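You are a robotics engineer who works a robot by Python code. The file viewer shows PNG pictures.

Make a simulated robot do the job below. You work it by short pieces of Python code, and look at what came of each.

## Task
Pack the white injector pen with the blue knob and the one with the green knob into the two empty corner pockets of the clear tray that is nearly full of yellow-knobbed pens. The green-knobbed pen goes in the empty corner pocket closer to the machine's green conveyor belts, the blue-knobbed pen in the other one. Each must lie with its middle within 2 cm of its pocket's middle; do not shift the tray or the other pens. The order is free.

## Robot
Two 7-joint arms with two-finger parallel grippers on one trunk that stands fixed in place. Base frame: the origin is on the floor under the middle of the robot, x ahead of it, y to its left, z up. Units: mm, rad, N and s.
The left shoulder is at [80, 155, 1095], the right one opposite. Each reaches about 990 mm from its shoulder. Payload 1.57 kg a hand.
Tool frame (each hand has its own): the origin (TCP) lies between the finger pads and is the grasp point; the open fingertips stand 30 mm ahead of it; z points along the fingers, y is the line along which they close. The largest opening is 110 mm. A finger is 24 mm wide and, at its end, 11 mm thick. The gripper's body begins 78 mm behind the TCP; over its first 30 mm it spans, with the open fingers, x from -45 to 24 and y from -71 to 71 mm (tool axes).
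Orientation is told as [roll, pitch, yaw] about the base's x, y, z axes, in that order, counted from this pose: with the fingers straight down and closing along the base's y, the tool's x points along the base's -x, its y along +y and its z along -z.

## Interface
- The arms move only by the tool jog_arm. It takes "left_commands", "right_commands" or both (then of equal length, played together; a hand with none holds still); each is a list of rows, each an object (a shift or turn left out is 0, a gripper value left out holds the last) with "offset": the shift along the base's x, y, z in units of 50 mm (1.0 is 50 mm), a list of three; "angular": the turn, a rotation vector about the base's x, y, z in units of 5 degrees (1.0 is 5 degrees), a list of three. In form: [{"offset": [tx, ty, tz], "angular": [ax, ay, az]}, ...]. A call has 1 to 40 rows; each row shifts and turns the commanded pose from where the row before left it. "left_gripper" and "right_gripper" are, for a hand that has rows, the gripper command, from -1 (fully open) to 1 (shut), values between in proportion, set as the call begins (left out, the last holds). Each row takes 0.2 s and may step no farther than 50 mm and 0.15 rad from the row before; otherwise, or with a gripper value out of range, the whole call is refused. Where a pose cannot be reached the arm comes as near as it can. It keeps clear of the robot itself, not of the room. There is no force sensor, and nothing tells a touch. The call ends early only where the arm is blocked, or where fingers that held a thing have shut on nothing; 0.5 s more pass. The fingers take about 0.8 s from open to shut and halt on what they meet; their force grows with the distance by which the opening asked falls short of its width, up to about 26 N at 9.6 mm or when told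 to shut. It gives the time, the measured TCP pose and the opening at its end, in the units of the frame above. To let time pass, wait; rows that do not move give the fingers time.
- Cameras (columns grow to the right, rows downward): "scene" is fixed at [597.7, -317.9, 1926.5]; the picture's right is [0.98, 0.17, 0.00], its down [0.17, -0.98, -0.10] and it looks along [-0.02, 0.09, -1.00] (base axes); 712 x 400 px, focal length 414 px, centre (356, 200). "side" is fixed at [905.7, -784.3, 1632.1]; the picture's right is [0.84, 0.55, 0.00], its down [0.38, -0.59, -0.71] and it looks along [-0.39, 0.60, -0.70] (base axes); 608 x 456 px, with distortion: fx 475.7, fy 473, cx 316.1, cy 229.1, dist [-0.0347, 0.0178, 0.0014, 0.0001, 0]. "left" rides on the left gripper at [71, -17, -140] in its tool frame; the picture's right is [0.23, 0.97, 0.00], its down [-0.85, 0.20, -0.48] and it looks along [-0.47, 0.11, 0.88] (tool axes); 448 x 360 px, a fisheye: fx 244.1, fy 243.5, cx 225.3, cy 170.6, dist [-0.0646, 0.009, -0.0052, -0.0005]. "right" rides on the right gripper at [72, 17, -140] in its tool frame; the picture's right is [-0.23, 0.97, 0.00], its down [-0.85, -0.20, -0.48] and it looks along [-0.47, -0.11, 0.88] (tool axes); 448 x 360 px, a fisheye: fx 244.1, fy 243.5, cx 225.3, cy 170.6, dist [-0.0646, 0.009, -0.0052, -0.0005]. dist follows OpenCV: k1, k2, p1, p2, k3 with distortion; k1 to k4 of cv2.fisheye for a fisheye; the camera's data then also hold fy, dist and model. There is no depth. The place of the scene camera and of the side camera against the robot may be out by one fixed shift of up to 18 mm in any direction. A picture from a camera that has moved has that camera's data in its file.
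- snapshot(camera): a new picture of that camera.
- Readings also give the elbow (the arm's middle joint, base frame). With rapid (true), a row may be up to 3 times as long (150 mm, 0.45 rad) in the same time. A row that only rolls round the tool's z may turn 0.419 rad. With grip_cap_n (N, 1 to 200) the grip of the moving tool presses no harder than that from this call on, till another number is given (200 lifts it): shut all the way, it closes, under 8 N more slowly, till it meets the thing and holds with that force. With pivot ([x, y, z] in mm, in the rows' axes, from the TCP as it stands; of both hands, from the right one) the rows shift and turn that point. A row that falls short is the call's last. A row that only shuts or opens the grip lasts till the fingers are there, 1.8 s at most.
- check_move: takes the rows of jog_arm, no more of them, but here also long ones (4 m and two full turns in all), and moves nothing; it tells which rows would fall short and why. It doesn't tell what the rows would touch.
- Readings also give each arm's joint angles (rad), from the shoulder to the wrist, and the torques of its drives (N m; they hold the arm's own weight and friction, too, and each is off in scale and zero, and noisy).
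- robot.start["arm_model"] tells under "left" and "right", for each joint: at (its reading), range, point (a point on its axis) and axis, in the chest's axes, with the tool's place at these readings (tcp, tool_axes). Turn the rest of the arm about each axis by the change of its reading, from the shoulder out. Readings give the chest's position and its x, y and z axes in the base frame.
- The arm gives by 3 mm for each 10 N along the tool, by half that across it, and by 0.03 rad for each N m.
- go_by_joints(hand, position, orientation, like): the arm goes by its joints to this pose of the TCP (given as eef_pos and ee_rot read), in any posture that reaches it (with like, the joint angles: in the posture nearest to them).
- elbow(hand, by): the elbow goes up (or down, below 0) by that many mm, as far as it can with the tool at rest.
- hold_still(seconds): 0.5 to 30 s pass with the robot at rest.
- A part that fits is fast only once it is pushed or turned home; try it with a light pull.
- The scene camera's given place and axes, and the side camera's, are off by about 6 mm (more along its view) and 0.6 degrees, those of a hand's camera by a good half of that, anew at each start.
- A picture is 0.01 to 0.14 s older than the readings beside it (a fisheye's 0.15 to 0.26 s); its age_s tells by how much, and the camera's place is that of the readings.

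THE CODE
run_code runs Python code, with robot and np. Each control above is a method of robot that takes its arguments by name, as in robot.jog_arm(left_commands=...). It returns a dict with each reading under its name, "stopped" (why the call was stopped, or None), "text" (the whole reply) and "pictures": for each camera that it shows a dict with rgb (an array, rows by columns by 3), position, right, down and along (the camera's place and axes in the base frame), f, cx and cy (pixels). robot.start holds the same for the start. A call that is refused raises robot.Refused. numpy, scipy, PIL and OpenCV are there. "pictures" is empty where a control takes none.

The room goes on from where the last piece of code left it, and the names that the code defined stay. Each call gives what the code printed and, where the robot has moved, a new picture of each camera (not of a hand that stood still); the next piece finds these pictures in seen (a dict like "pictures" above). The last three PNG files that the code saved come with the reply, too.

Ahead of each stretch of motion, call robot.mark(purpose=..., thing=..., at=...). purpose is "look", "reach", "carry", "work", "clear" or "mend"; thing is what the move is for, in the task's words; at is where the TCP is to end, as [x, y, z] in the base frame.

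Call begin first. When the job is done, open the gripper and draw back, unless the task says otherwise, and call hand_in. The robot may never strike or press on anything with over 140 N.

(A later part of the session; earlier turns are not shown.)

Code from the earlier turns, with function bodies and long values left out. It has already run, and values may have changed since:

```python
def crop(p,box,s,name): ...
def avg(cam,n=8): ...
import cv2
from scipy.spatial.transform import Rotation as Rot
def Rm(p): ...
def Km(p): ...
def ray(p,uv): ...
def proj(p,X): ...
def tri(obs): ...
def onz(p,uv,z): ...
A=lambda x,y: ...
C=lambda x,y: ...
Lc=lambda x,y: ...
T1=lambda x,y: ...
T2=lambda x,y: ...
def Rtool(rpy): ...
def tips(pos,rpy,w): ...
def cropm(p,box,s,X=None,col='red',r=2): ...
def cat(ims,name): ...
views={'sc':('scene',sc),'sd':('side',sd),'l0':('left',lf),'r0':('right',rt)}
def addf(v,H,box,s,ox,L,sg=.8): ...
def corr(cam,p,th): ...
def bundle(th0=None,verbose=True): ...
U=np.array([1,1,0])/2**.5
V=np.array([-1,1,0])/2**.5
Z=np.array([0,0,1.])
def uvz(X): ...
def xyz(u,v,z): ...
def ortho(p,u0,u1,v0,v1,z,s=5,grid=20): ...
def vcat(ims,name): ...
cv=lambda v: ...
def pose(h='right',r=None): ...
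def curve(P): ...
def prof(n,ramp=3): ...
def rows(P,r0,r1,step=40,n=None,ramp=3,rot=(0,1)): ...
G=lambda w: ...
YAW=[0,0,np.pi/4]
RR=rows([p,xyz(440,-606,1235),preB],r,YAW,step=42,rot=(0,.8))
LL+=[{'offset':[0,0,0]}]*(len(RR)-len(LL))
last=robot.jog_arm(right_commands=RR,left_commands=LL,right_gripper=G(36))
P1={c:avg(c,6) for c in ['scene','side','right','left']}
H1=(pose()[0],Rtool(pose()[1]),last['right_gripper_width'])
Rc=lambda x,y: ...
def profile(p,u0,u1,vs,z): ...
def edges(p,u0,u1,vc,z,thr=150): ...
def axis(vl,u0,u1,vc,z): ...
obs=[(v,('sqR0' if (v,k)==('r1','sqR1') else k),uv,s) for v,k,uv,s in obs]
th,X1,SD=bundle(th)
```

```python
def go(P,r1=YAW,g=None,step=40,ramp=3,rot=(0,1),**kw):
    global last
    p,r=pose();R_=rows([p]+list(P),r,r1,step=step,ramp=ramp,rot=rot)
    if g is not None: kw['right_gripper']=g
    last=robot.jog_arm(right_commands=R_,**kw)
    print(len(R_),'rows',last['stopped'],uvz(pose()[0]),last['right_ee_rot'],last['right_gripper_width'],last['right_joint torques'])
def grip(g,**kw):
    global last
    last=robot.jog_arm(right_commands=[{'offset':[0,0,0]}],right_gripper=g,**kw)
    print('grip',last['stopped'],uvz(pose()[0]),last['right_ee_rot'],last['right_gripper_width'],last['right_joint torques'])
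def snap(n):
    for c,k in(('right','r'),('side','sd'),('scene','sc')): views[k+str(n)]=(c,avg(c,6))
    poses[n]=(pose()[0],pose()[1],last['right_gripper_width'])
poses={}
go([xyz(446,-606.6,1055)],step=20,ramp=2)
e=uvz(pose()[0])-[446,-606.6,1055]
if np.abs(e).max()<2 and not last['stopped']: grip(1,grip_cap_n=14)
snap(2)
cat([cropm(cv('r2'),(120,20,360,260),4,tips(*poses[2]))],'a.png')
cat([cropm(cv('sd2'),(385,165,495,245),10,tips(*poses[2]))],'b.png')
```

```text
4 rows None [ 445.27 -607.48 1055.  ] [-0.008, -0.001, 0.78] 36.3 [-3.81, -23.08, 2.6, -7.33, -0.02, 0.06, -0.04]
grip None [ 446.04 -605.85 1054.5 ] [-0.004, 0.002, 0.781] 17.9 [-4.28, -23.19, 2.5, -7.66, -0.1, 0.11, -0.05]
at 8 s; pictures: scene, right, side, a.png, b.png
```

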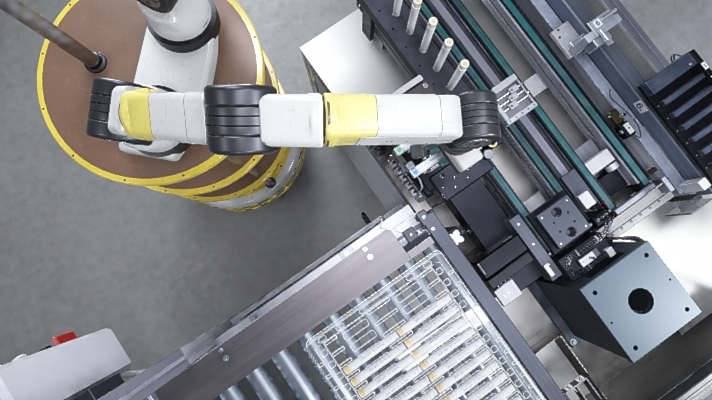

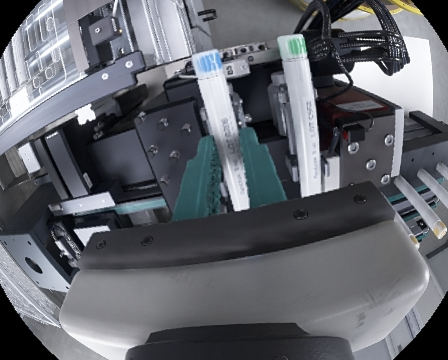

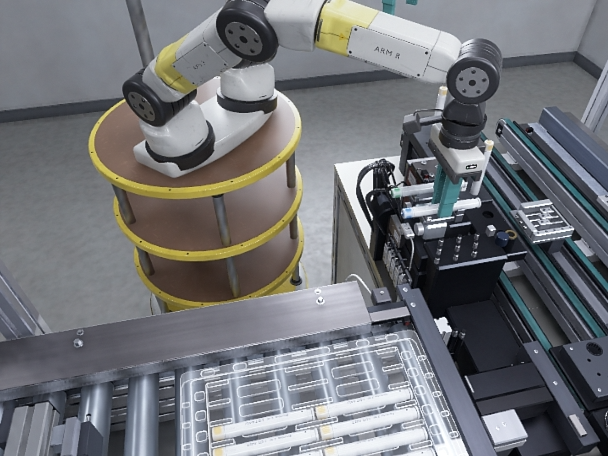

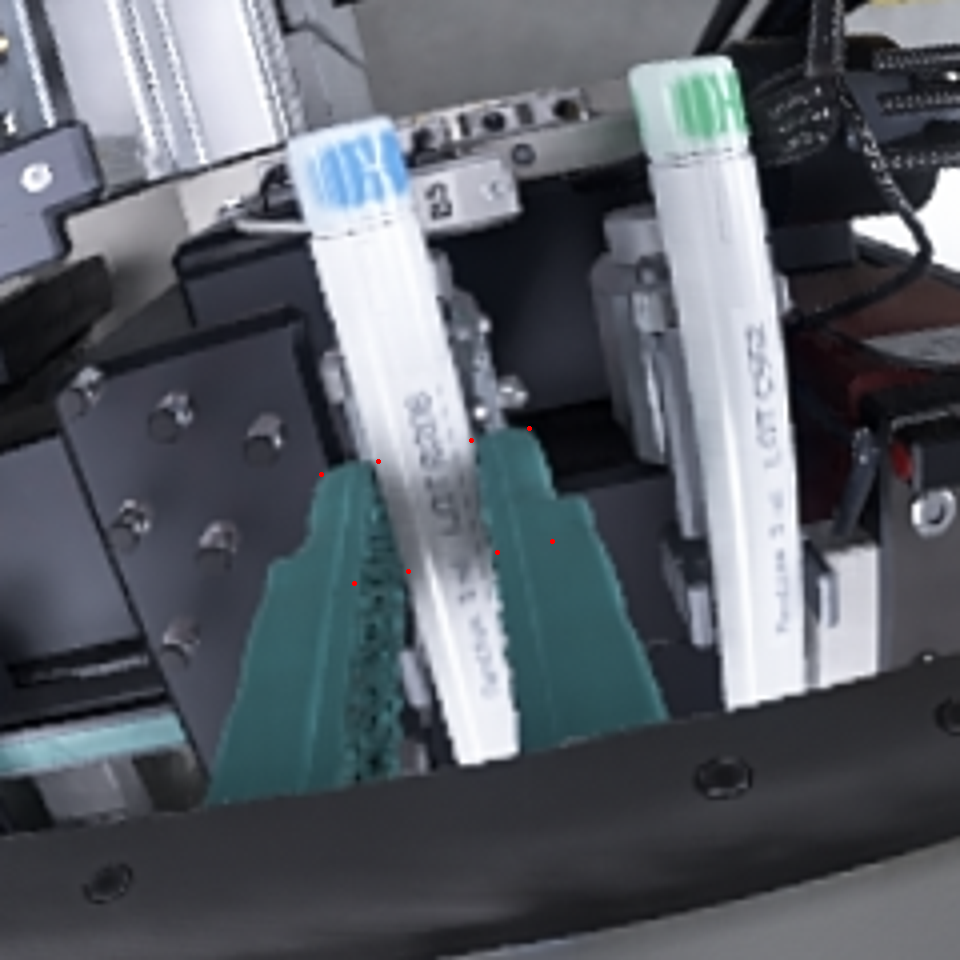

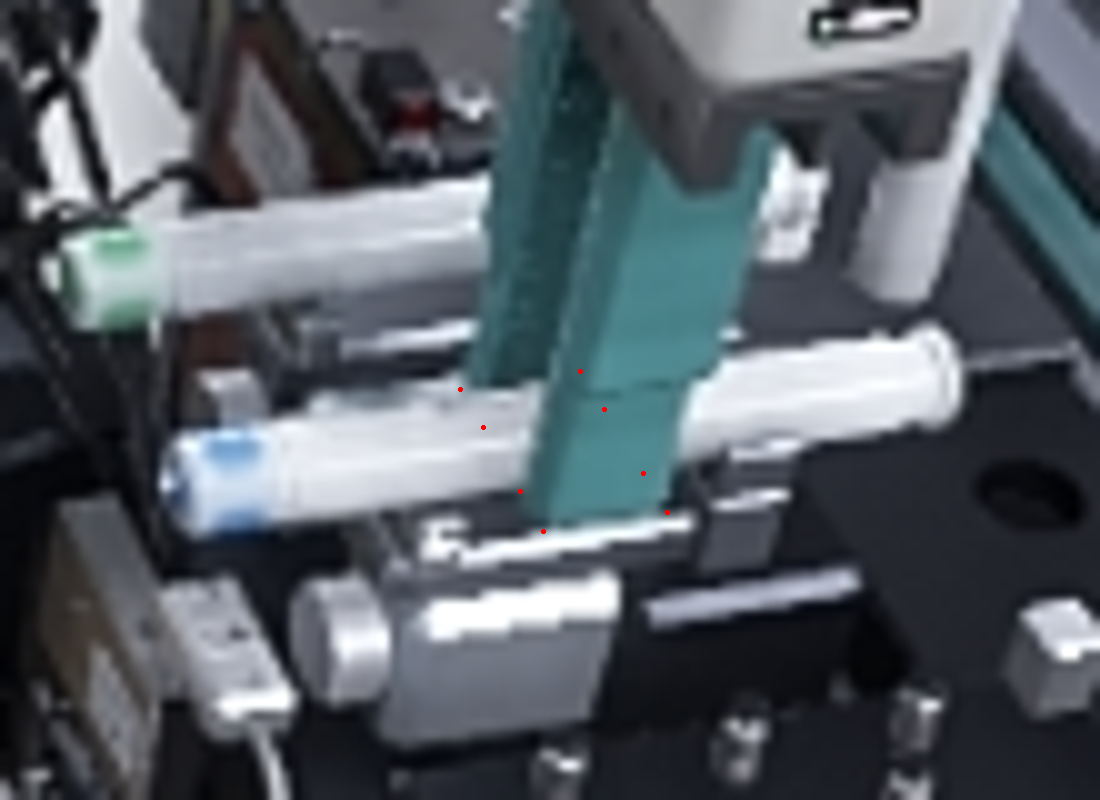

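```python
def tilt(deg): return (Rot.from_rotvec(U*np.radians(deg))*Rot.from_euler('xyz',YAW)).as_euler('xyz')
def tcp_for(u,v,z,deg,dz=24.5): return xyz(u,v,z)-Rtool(tilt(deg))[:,2]*dz
path=[xyz(446,-606,1125),xyz(70,-836,1100),tcp_for(70,-827,962,10)]
p,r=pose();ck=robot.check_move(right_commands=rows([p]+path,r,tilt(10),rot=(.2,.85))+[{'offset':[0,0,-.7]}])['text'];print(ck)
if ck.startswith('every row'):
    robot.mark(purpose='carry',thing='white injector pen with the blue knob',at=tcp_for(70,-827,929,10).tolist())
    go(path,tilt(10),step=36,ramp=4,rot=(.2,.85))
    snap(3)
    cat([cropm(cv('r3'),(80,0,380,260),4,np.vstack([tips(*poses[3])]+list(X1.values())))],'a.png')
    vcat([ortho(cv('r3'),-50,200,-900,-770,925.5,5),ortho(cv('sd3'),-50,200,-900,-770,925.5,5)],'b.png')
```

```text
every row is in reach
19 rows None [  67.67 -830.21  987.  ] [0.173, -0.004, 0.784] 17.9 [-3.7, -25.72, 1.83, -7.67, 0.0, 0.39, -0.07]
at 12 s; pictures: scene, right, side, a.png, b.png
```

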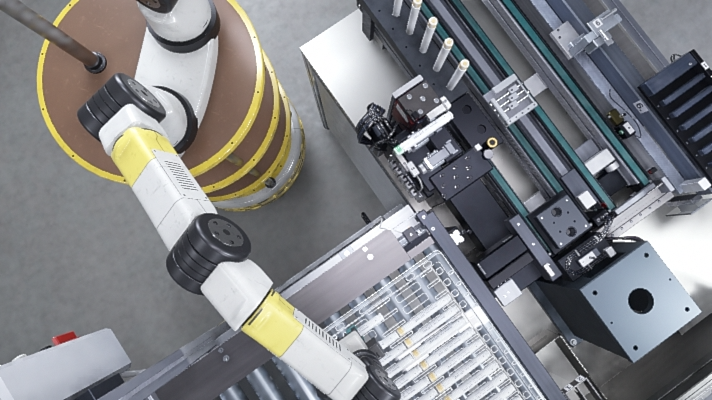

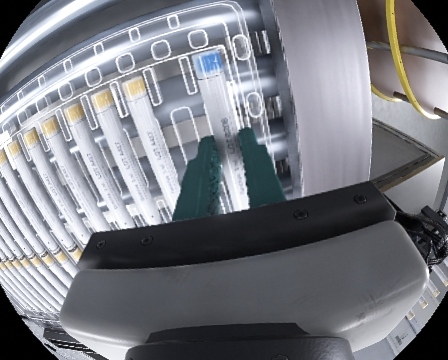

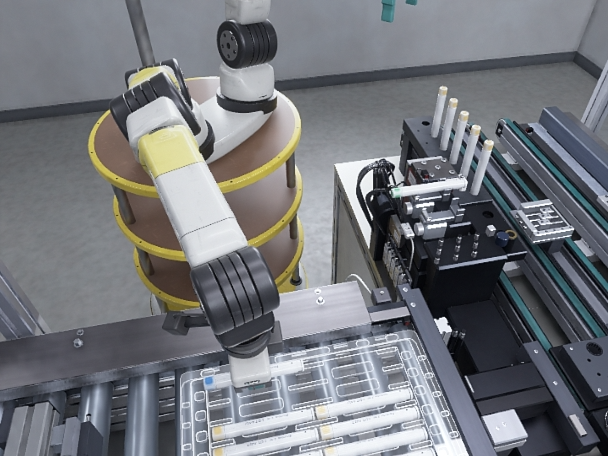

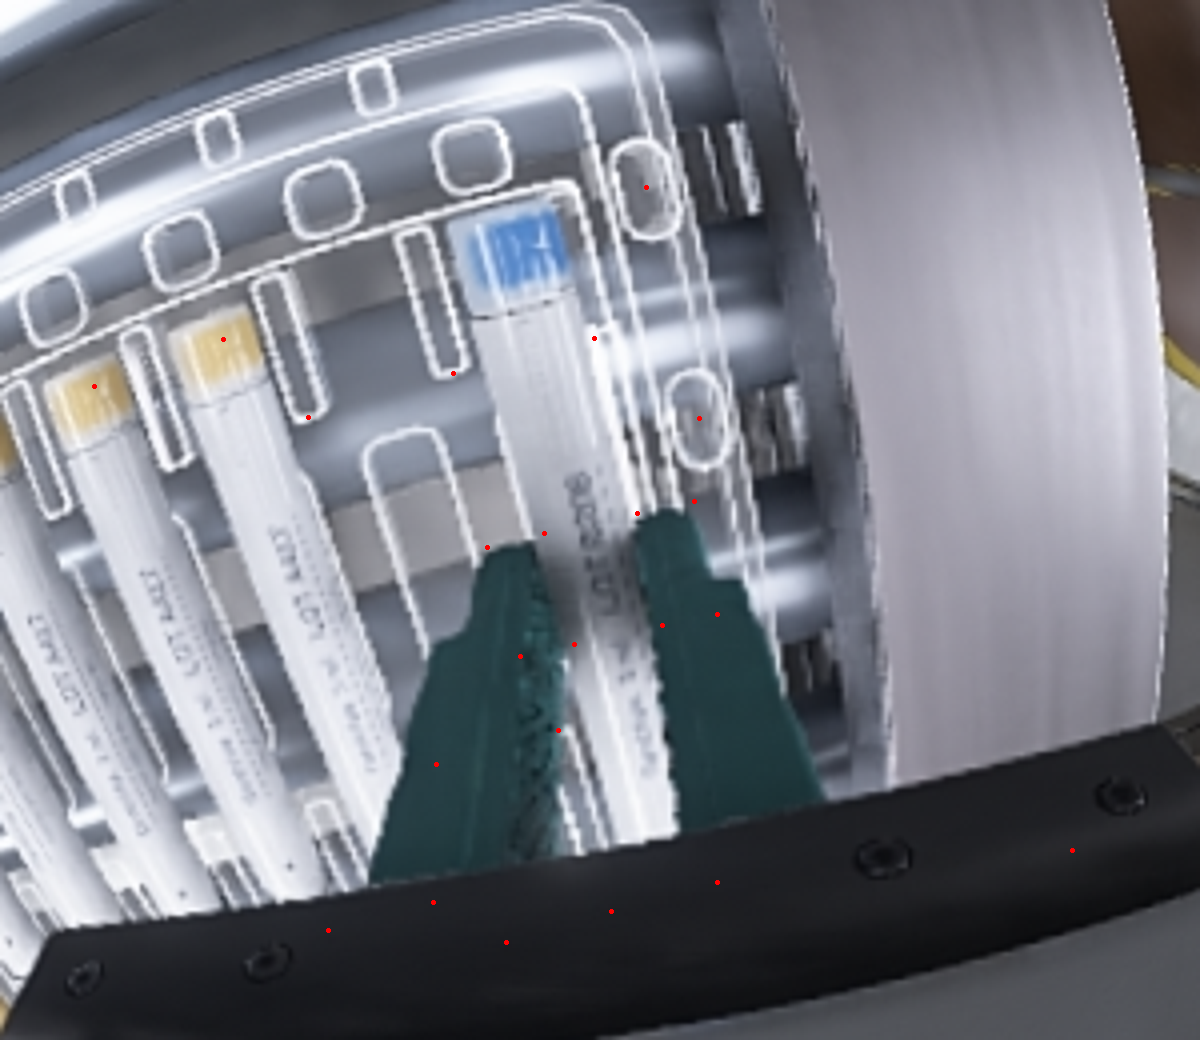

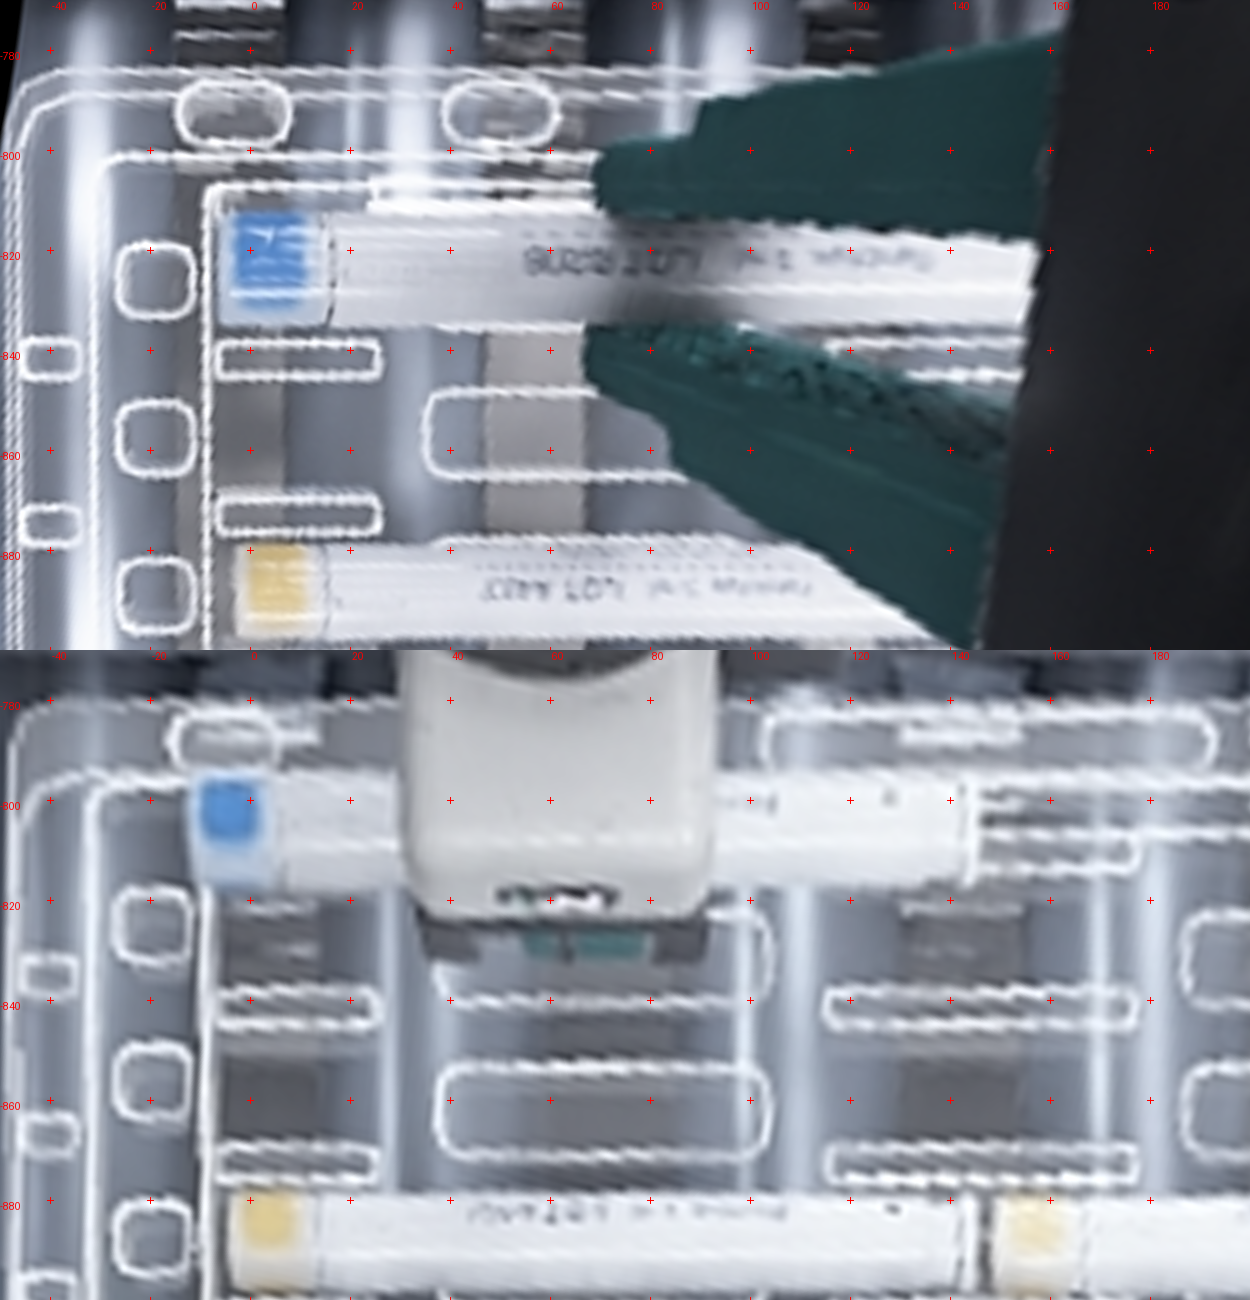

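```python
go([tcp_for(70.3,-827.4,945,10),tcp_for(70.3,-827.4,928.5,10)],tilt(10),step=12,ramp=2)
print('pen',uvz(pose()[0]+Rtool(pose()[1])[:,2]*24.5))
snap(4)
cat([cropm(cv('r4'),(120,10,340,230),5,np.vstack([tips(*poses[4])]+list(X1.values())))],'a.png')
vcat([ortho(cv('r4'),-50,200,-900,-770,925.5,5),ortho(cv('sd4'),-50,200,-900,-770,925.5,5)],'b.png')
```

```text
5 rows None [  70.22 -831.35  952.4 ] [0.177, -0.003, 0.784] 17.9 [-3.03, -25.64, 1.76, -8.09, -0.19, -0.29, -0.13]
pen [  70.29 -827.03  928.28]
at 13 s; pictures: scene, right, side, a.png, b.png
```

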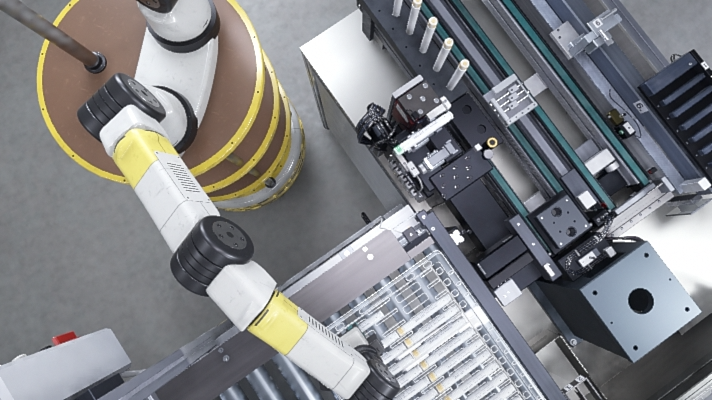

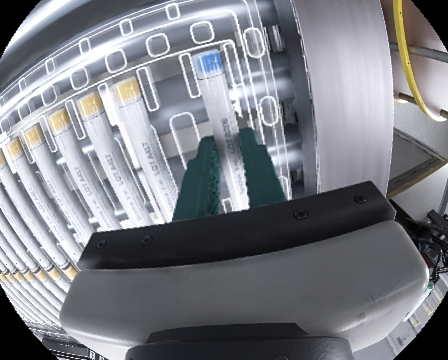

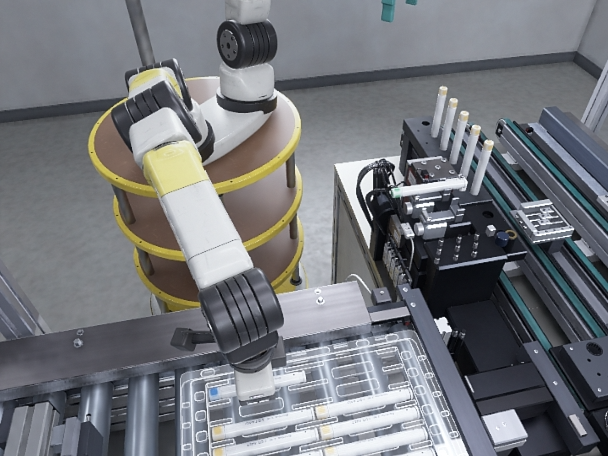

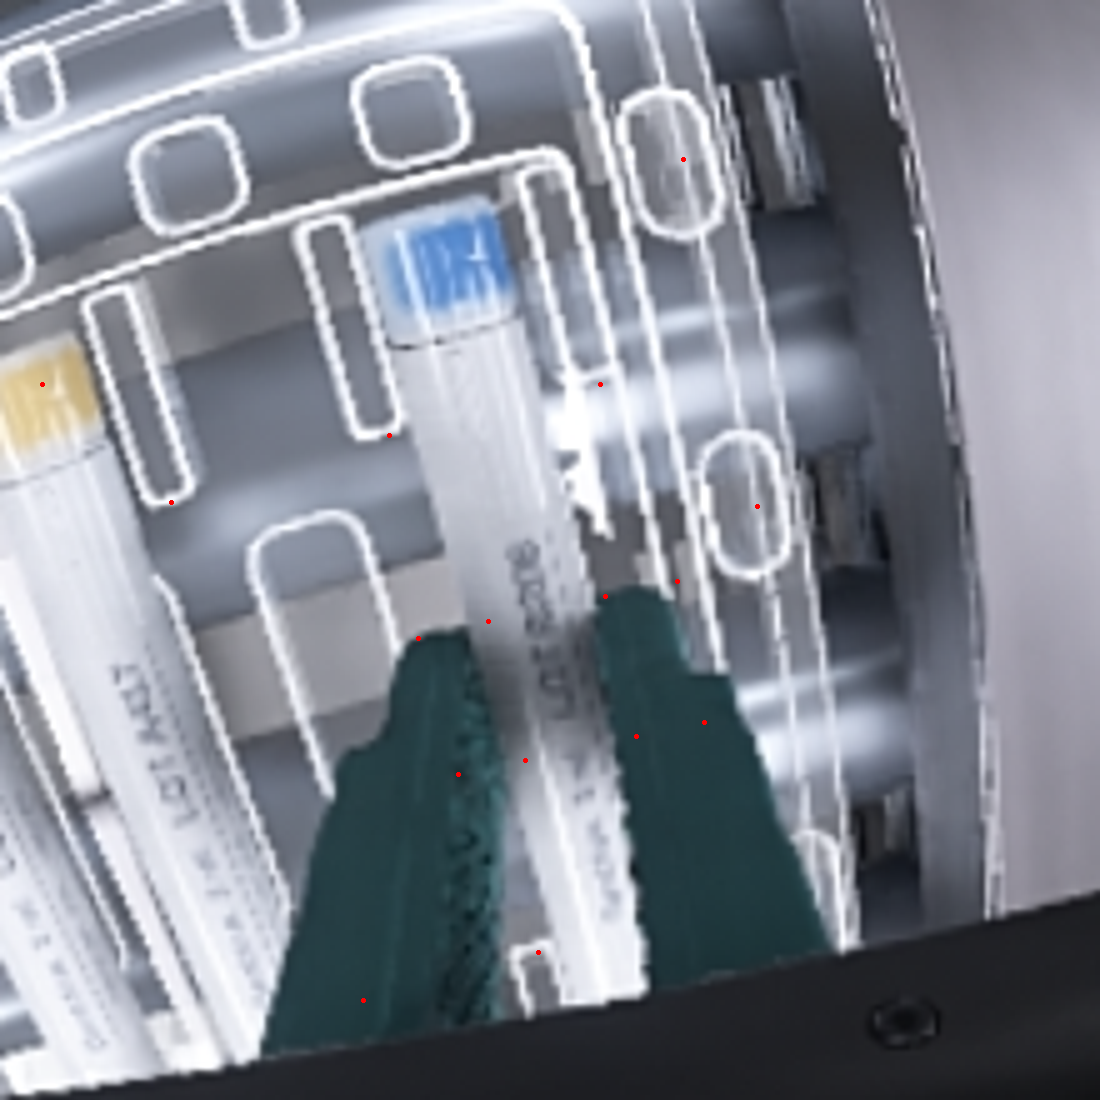

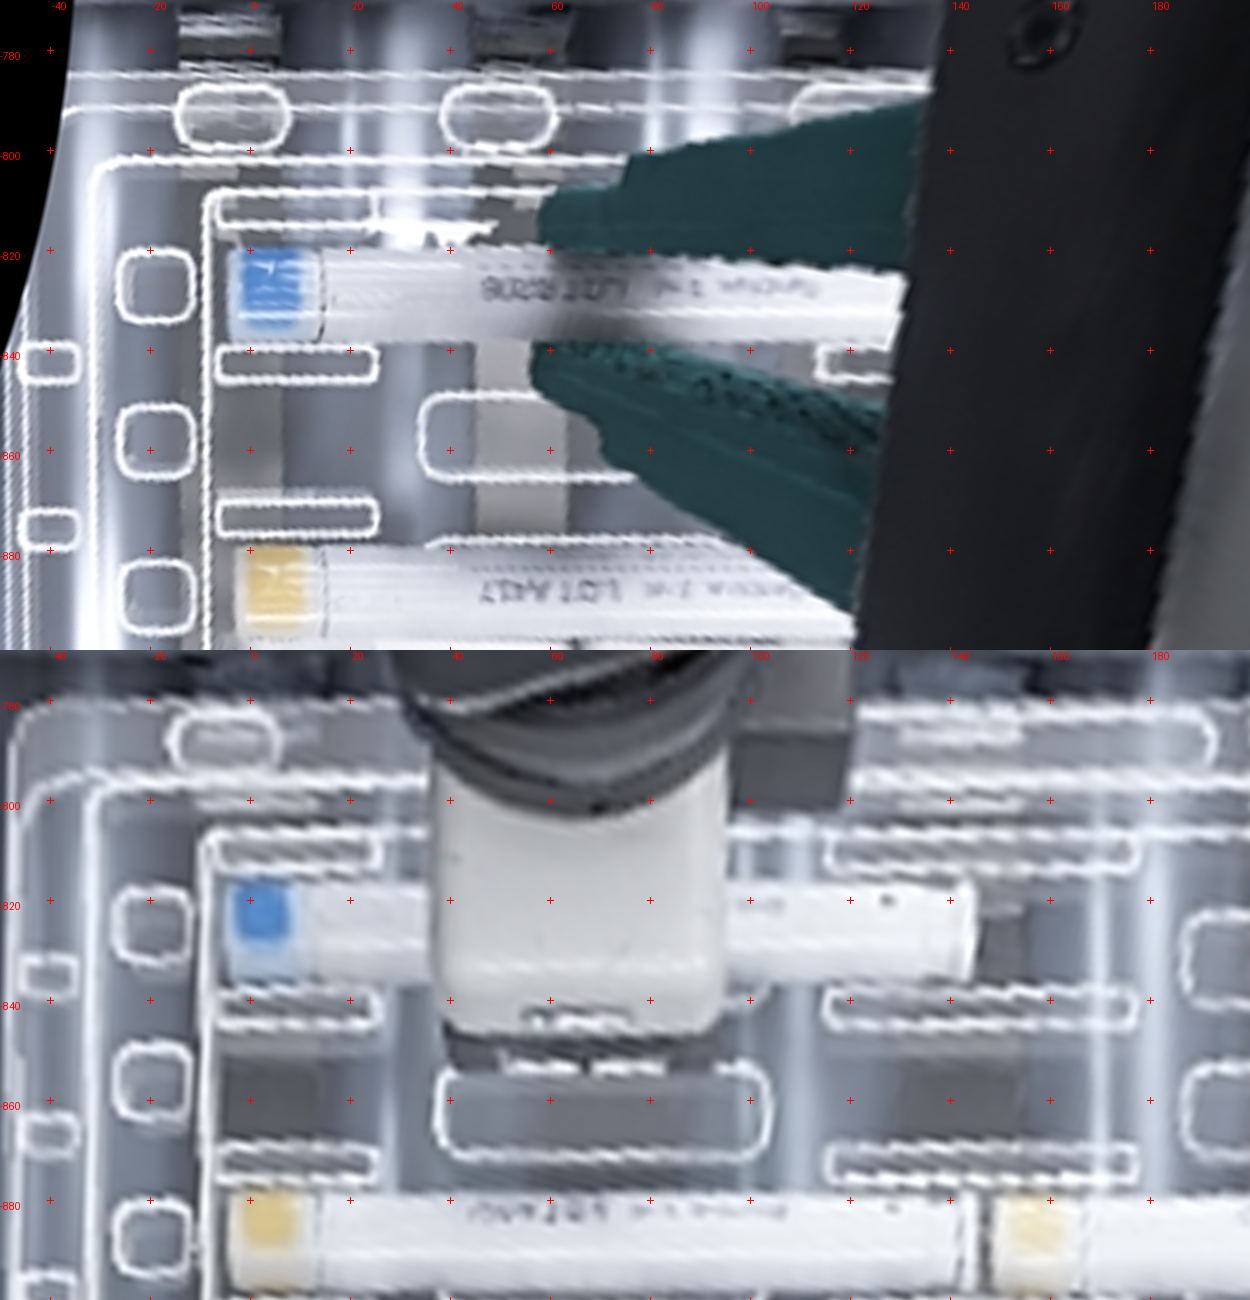

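```python
up=pose()[0]-Rtool(pose()[1])[:,2]*32
robot.mark(purpose='clear',thing='white injector pen with the blue knob',at=up.tolist())
grip(G(22))
snap(5)
if last['right_gripper_width']>20: go([up],tilt(10),step=16,ramp=1.5)
snap(6)
vcat([ortho(cv('r5'),-50,200,-900,-770,925.5,5),ortho(cv('sd5'),-50,200,-900,-770,925.5,5)],'a.png')
vcat([ortho(cv('r6'),-50,200,-900,-770,925.5,5),ortho(cv('sd6'),-50,200,-900,-770,925.5,5)],'b.png')
```

```text
grip None [  71.49 -832.76  951.7 ] [0.18, -0.002, 0.784] 21.8 [-3.44, -26.6, 1.86, -7.11, 0.01, 0.2, -0.02]
4 rows None [  70.43 -837.36  984.9 ] [0.173, 0.0, 0.783] 21.8 [-4.02, -26.12, 1.47, -7.36, -0.09, 0.37, -0.1]
at 17 s; pictures: scene, right, side, a.png, b.png
```

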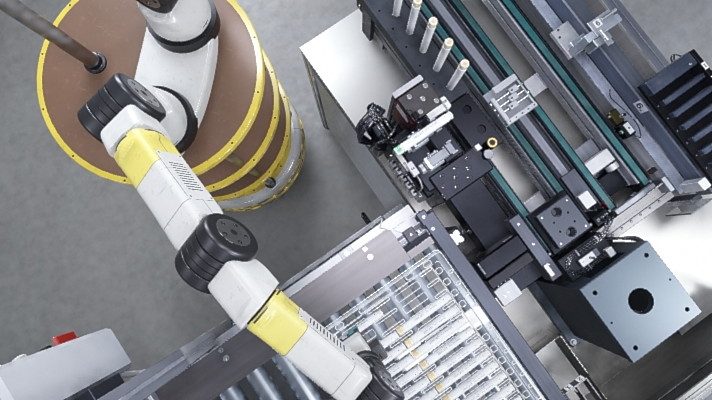

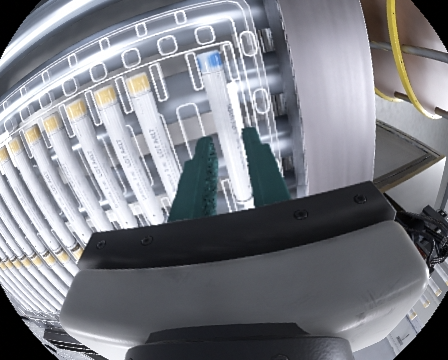

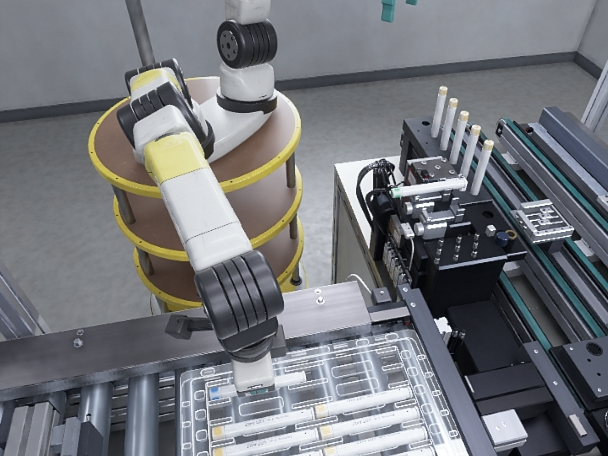

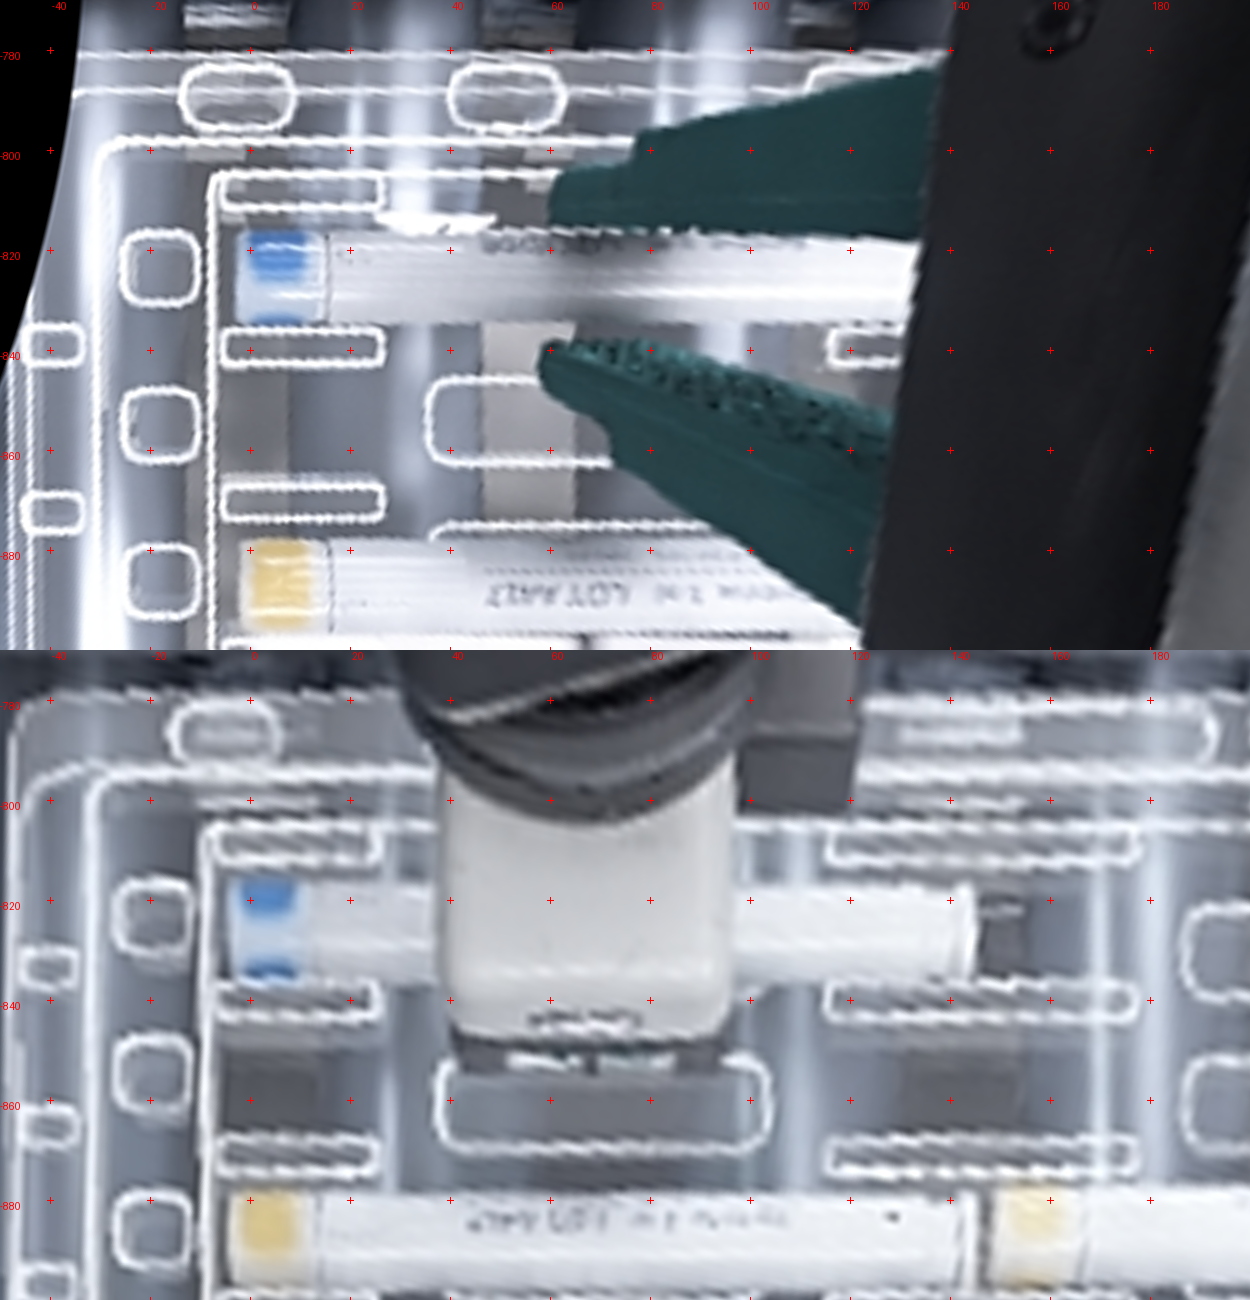

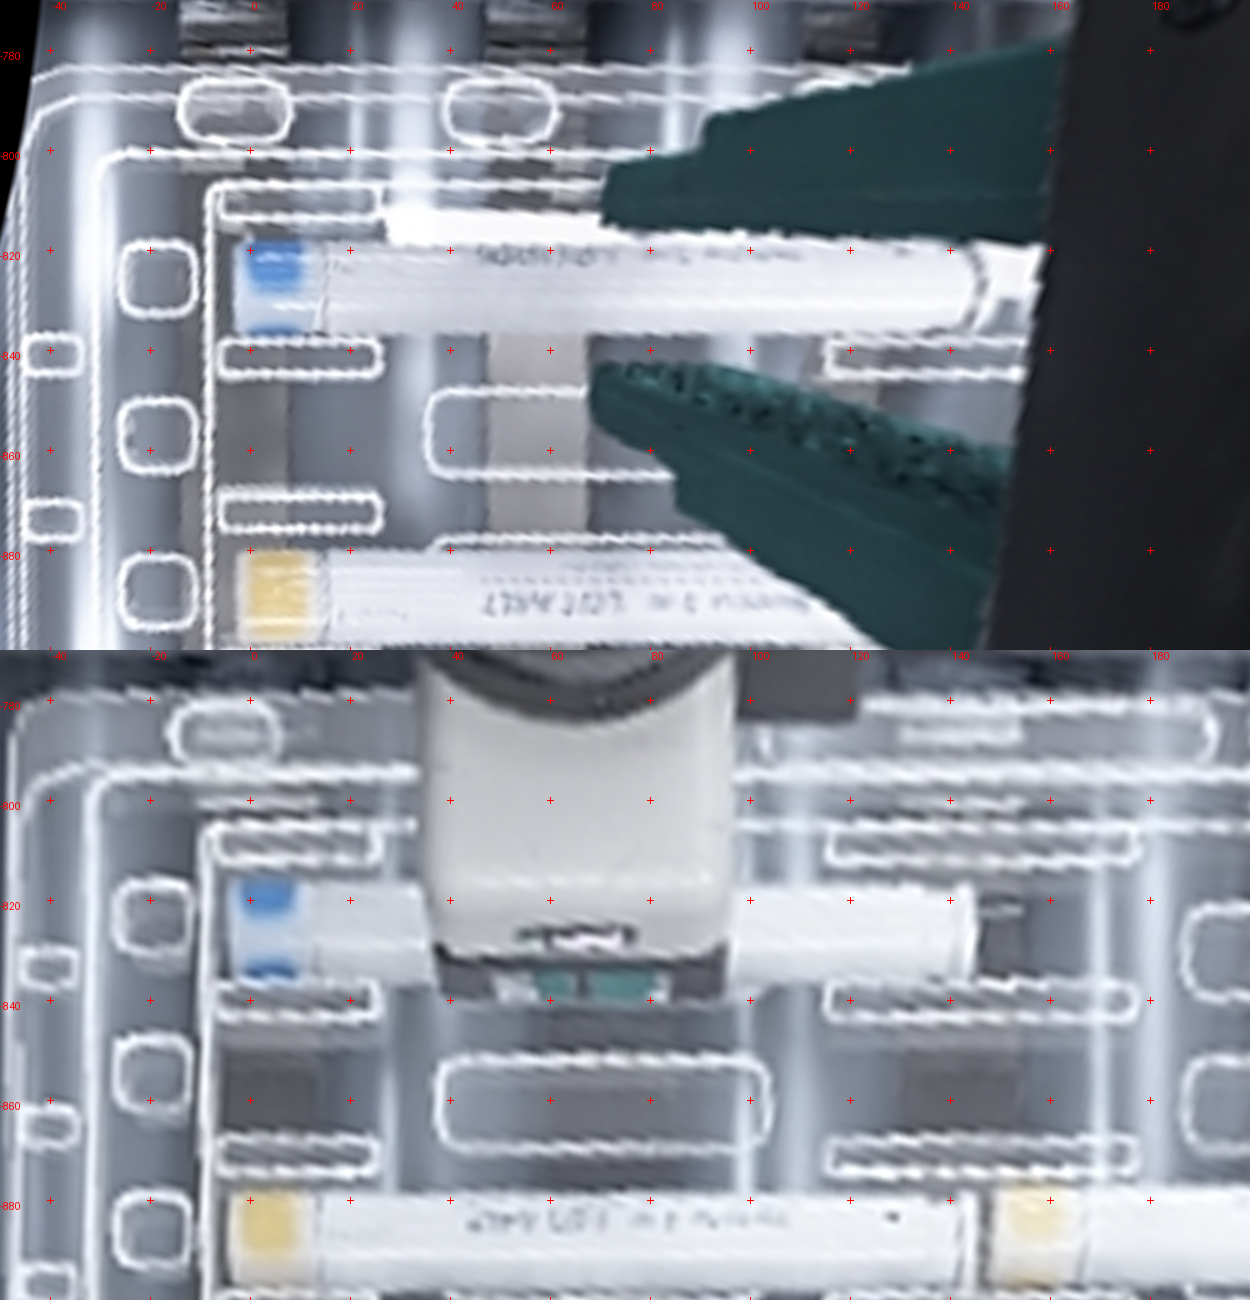

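```python
gT=xyz(445.4,-546.4,1055.7)
path=[xyz(80,-838,1050),xyz(445.4,-546.4,1155),xyz(445.4,-546.4,1080),gT]
p,r=pose();R_=rows([p]+path,r,YAW,step=40,ramp=4,rot=(.05,.6))
ck=robot.check_move(right_commands=R_)['text'];print(ck)
for t in (2,3,4,5,6):
    a=gT+[0,0,50];b=tcp_for(223,-828,965,t);c=tcp_for(223,-828,932,t)
    m=[{'offset':[0,0,1]},{'offset':((b-a)/50).tolist(),'angular':(U*t/5).tolist()},{'offset':((c-b)/50).tolist()}]
    print(t,robot.check_move(right_commands=R_+m)['text'])
if ck.startswith('every row'):
    robot.mark(purpose='reach',thing='white injector pen with the green knob',at=gT.tolist())
    go(path,YAW,g=G(34),step=40,ramp=4,rot=(.05,.6))
    snap(7)
    cat([cropm(cv('r7'),(120,20,360,260),4,tips(*poses[7]))],'a.png')
    cat([cropm(cv('sd7'),(380,150,490,230),10,tips(*poses[7]))],'b.png')
    vcat([ortho(cv(v),-50,350,-930,-770,925.5,3.5) for v in('sc','sc7')],'c.png')
    print(axis(['sd7','r7'],392,404,-546,1030))
```

```text
every row is in reach
2 every row is in reach
3 every row is in reach
4 every row is in reach
5 right hand would fall short: row 21 (row 21: the arm is stretched; short by 12.0 mm and 0.0 rad; another posture of the arm reaches the last pose)
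6 right hand would fall short: row 21, 22 (row 21: the arm is stretched; short by 21.0 mm and 0.0 rad; no clear posture reaches the last pose from here; it does with the tool turned by [-0.192, -0.192, 0.0] rad about the base axes)
19 rows None [ 446.54 -545.67 1057.3 ] [-0.004, 0.005, 0.79] 34.0 [-3.02, -19.88, 2.83, -5.93, 0.0, 0.26, -0.04]
sd7 [-560.1 -532.1] dia 18.9
r7 [-555.6 -536.7] dia 18.8
[-546.12 1029.86]
at 21 s; pictures: scene, right, side, a.png, b.png, c.png
```

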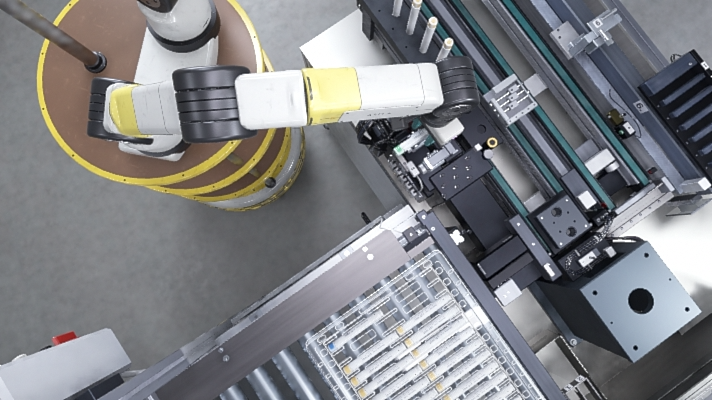

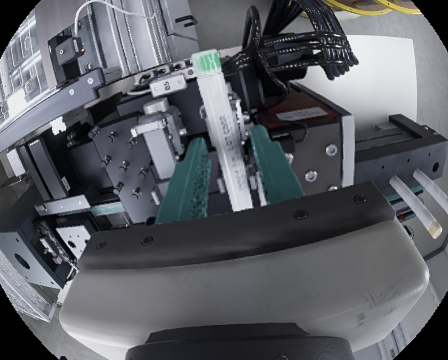

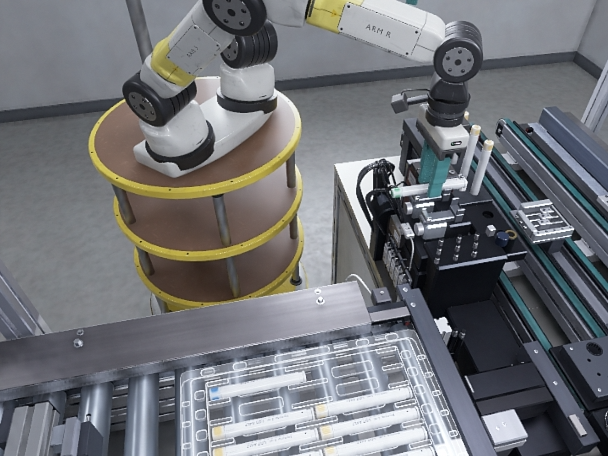

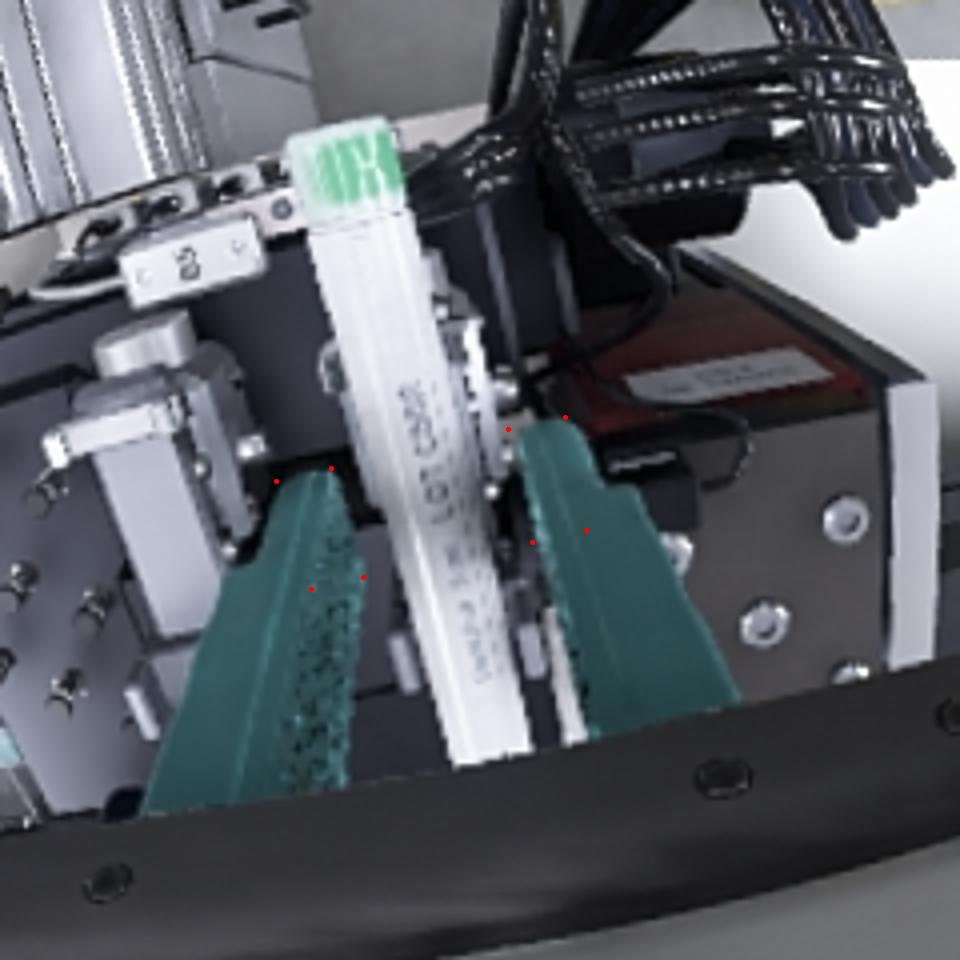

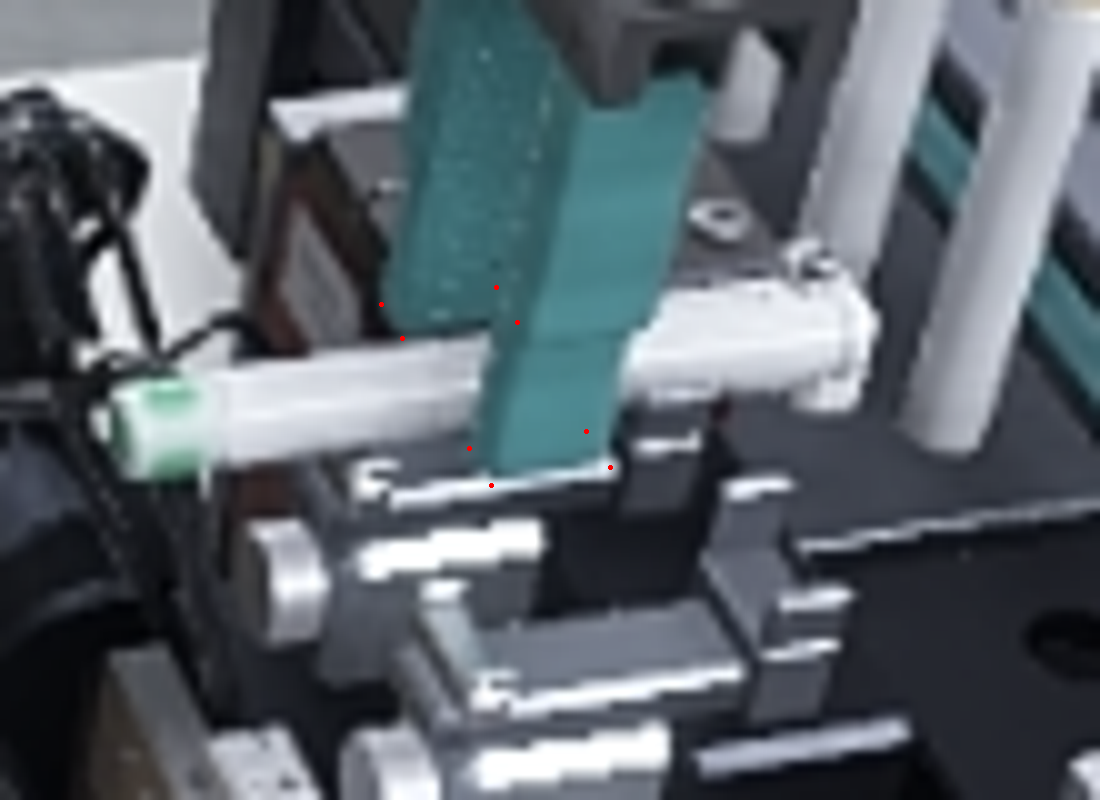

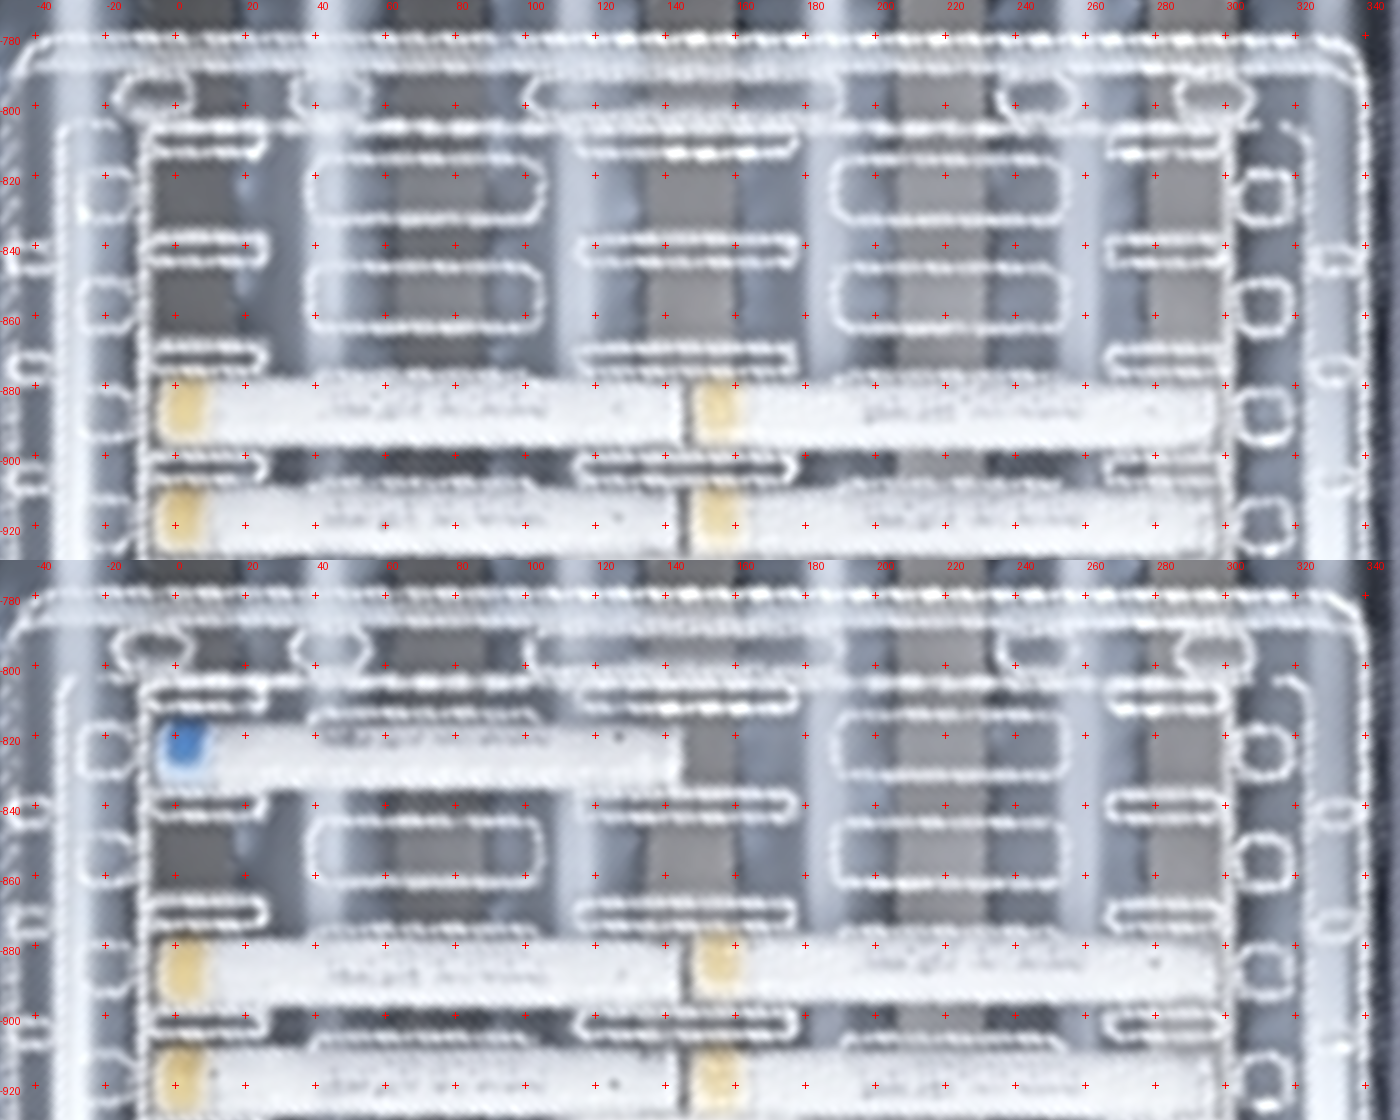

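```python
last=robot.jog_arm(right_commands=[{'offset':(xyz(0,-.4,-2.1)/50).tolist()},{'offset':[0,0,0]},{'offset':[0,0,0]}],right_gripper=1,grip_cap_n=14)
print(last['stopped'],uvz(pose()[0]),last['right_ee_rot'],last['right_gripper_width'])
snap(8)
cat([cropm(cv('r8'),(160,30,300,220),5,tips(*poses[8])),cropm(cv('r2'),(160,30,300,220),5,tips(*poses[2]))],'a.png')
cat([cropm(cv('sd8'),(380,150,490,230),10,tips(*poses[8]))],'b.png')
print(axis(['sd8','r8'],392,404,-546,1030))
```

```text
None [ 446.96 -545.96 1054.9 ] [-0.004, 0.004, 0.794] 17.8
sd8 [-558.4 -529.3] dia 19.5
r8 [-556.2 -536.9] dia 19.2
[-546.34 1032.09]
at 22 s; pictures: scene, right, side, a.png, b.png
```

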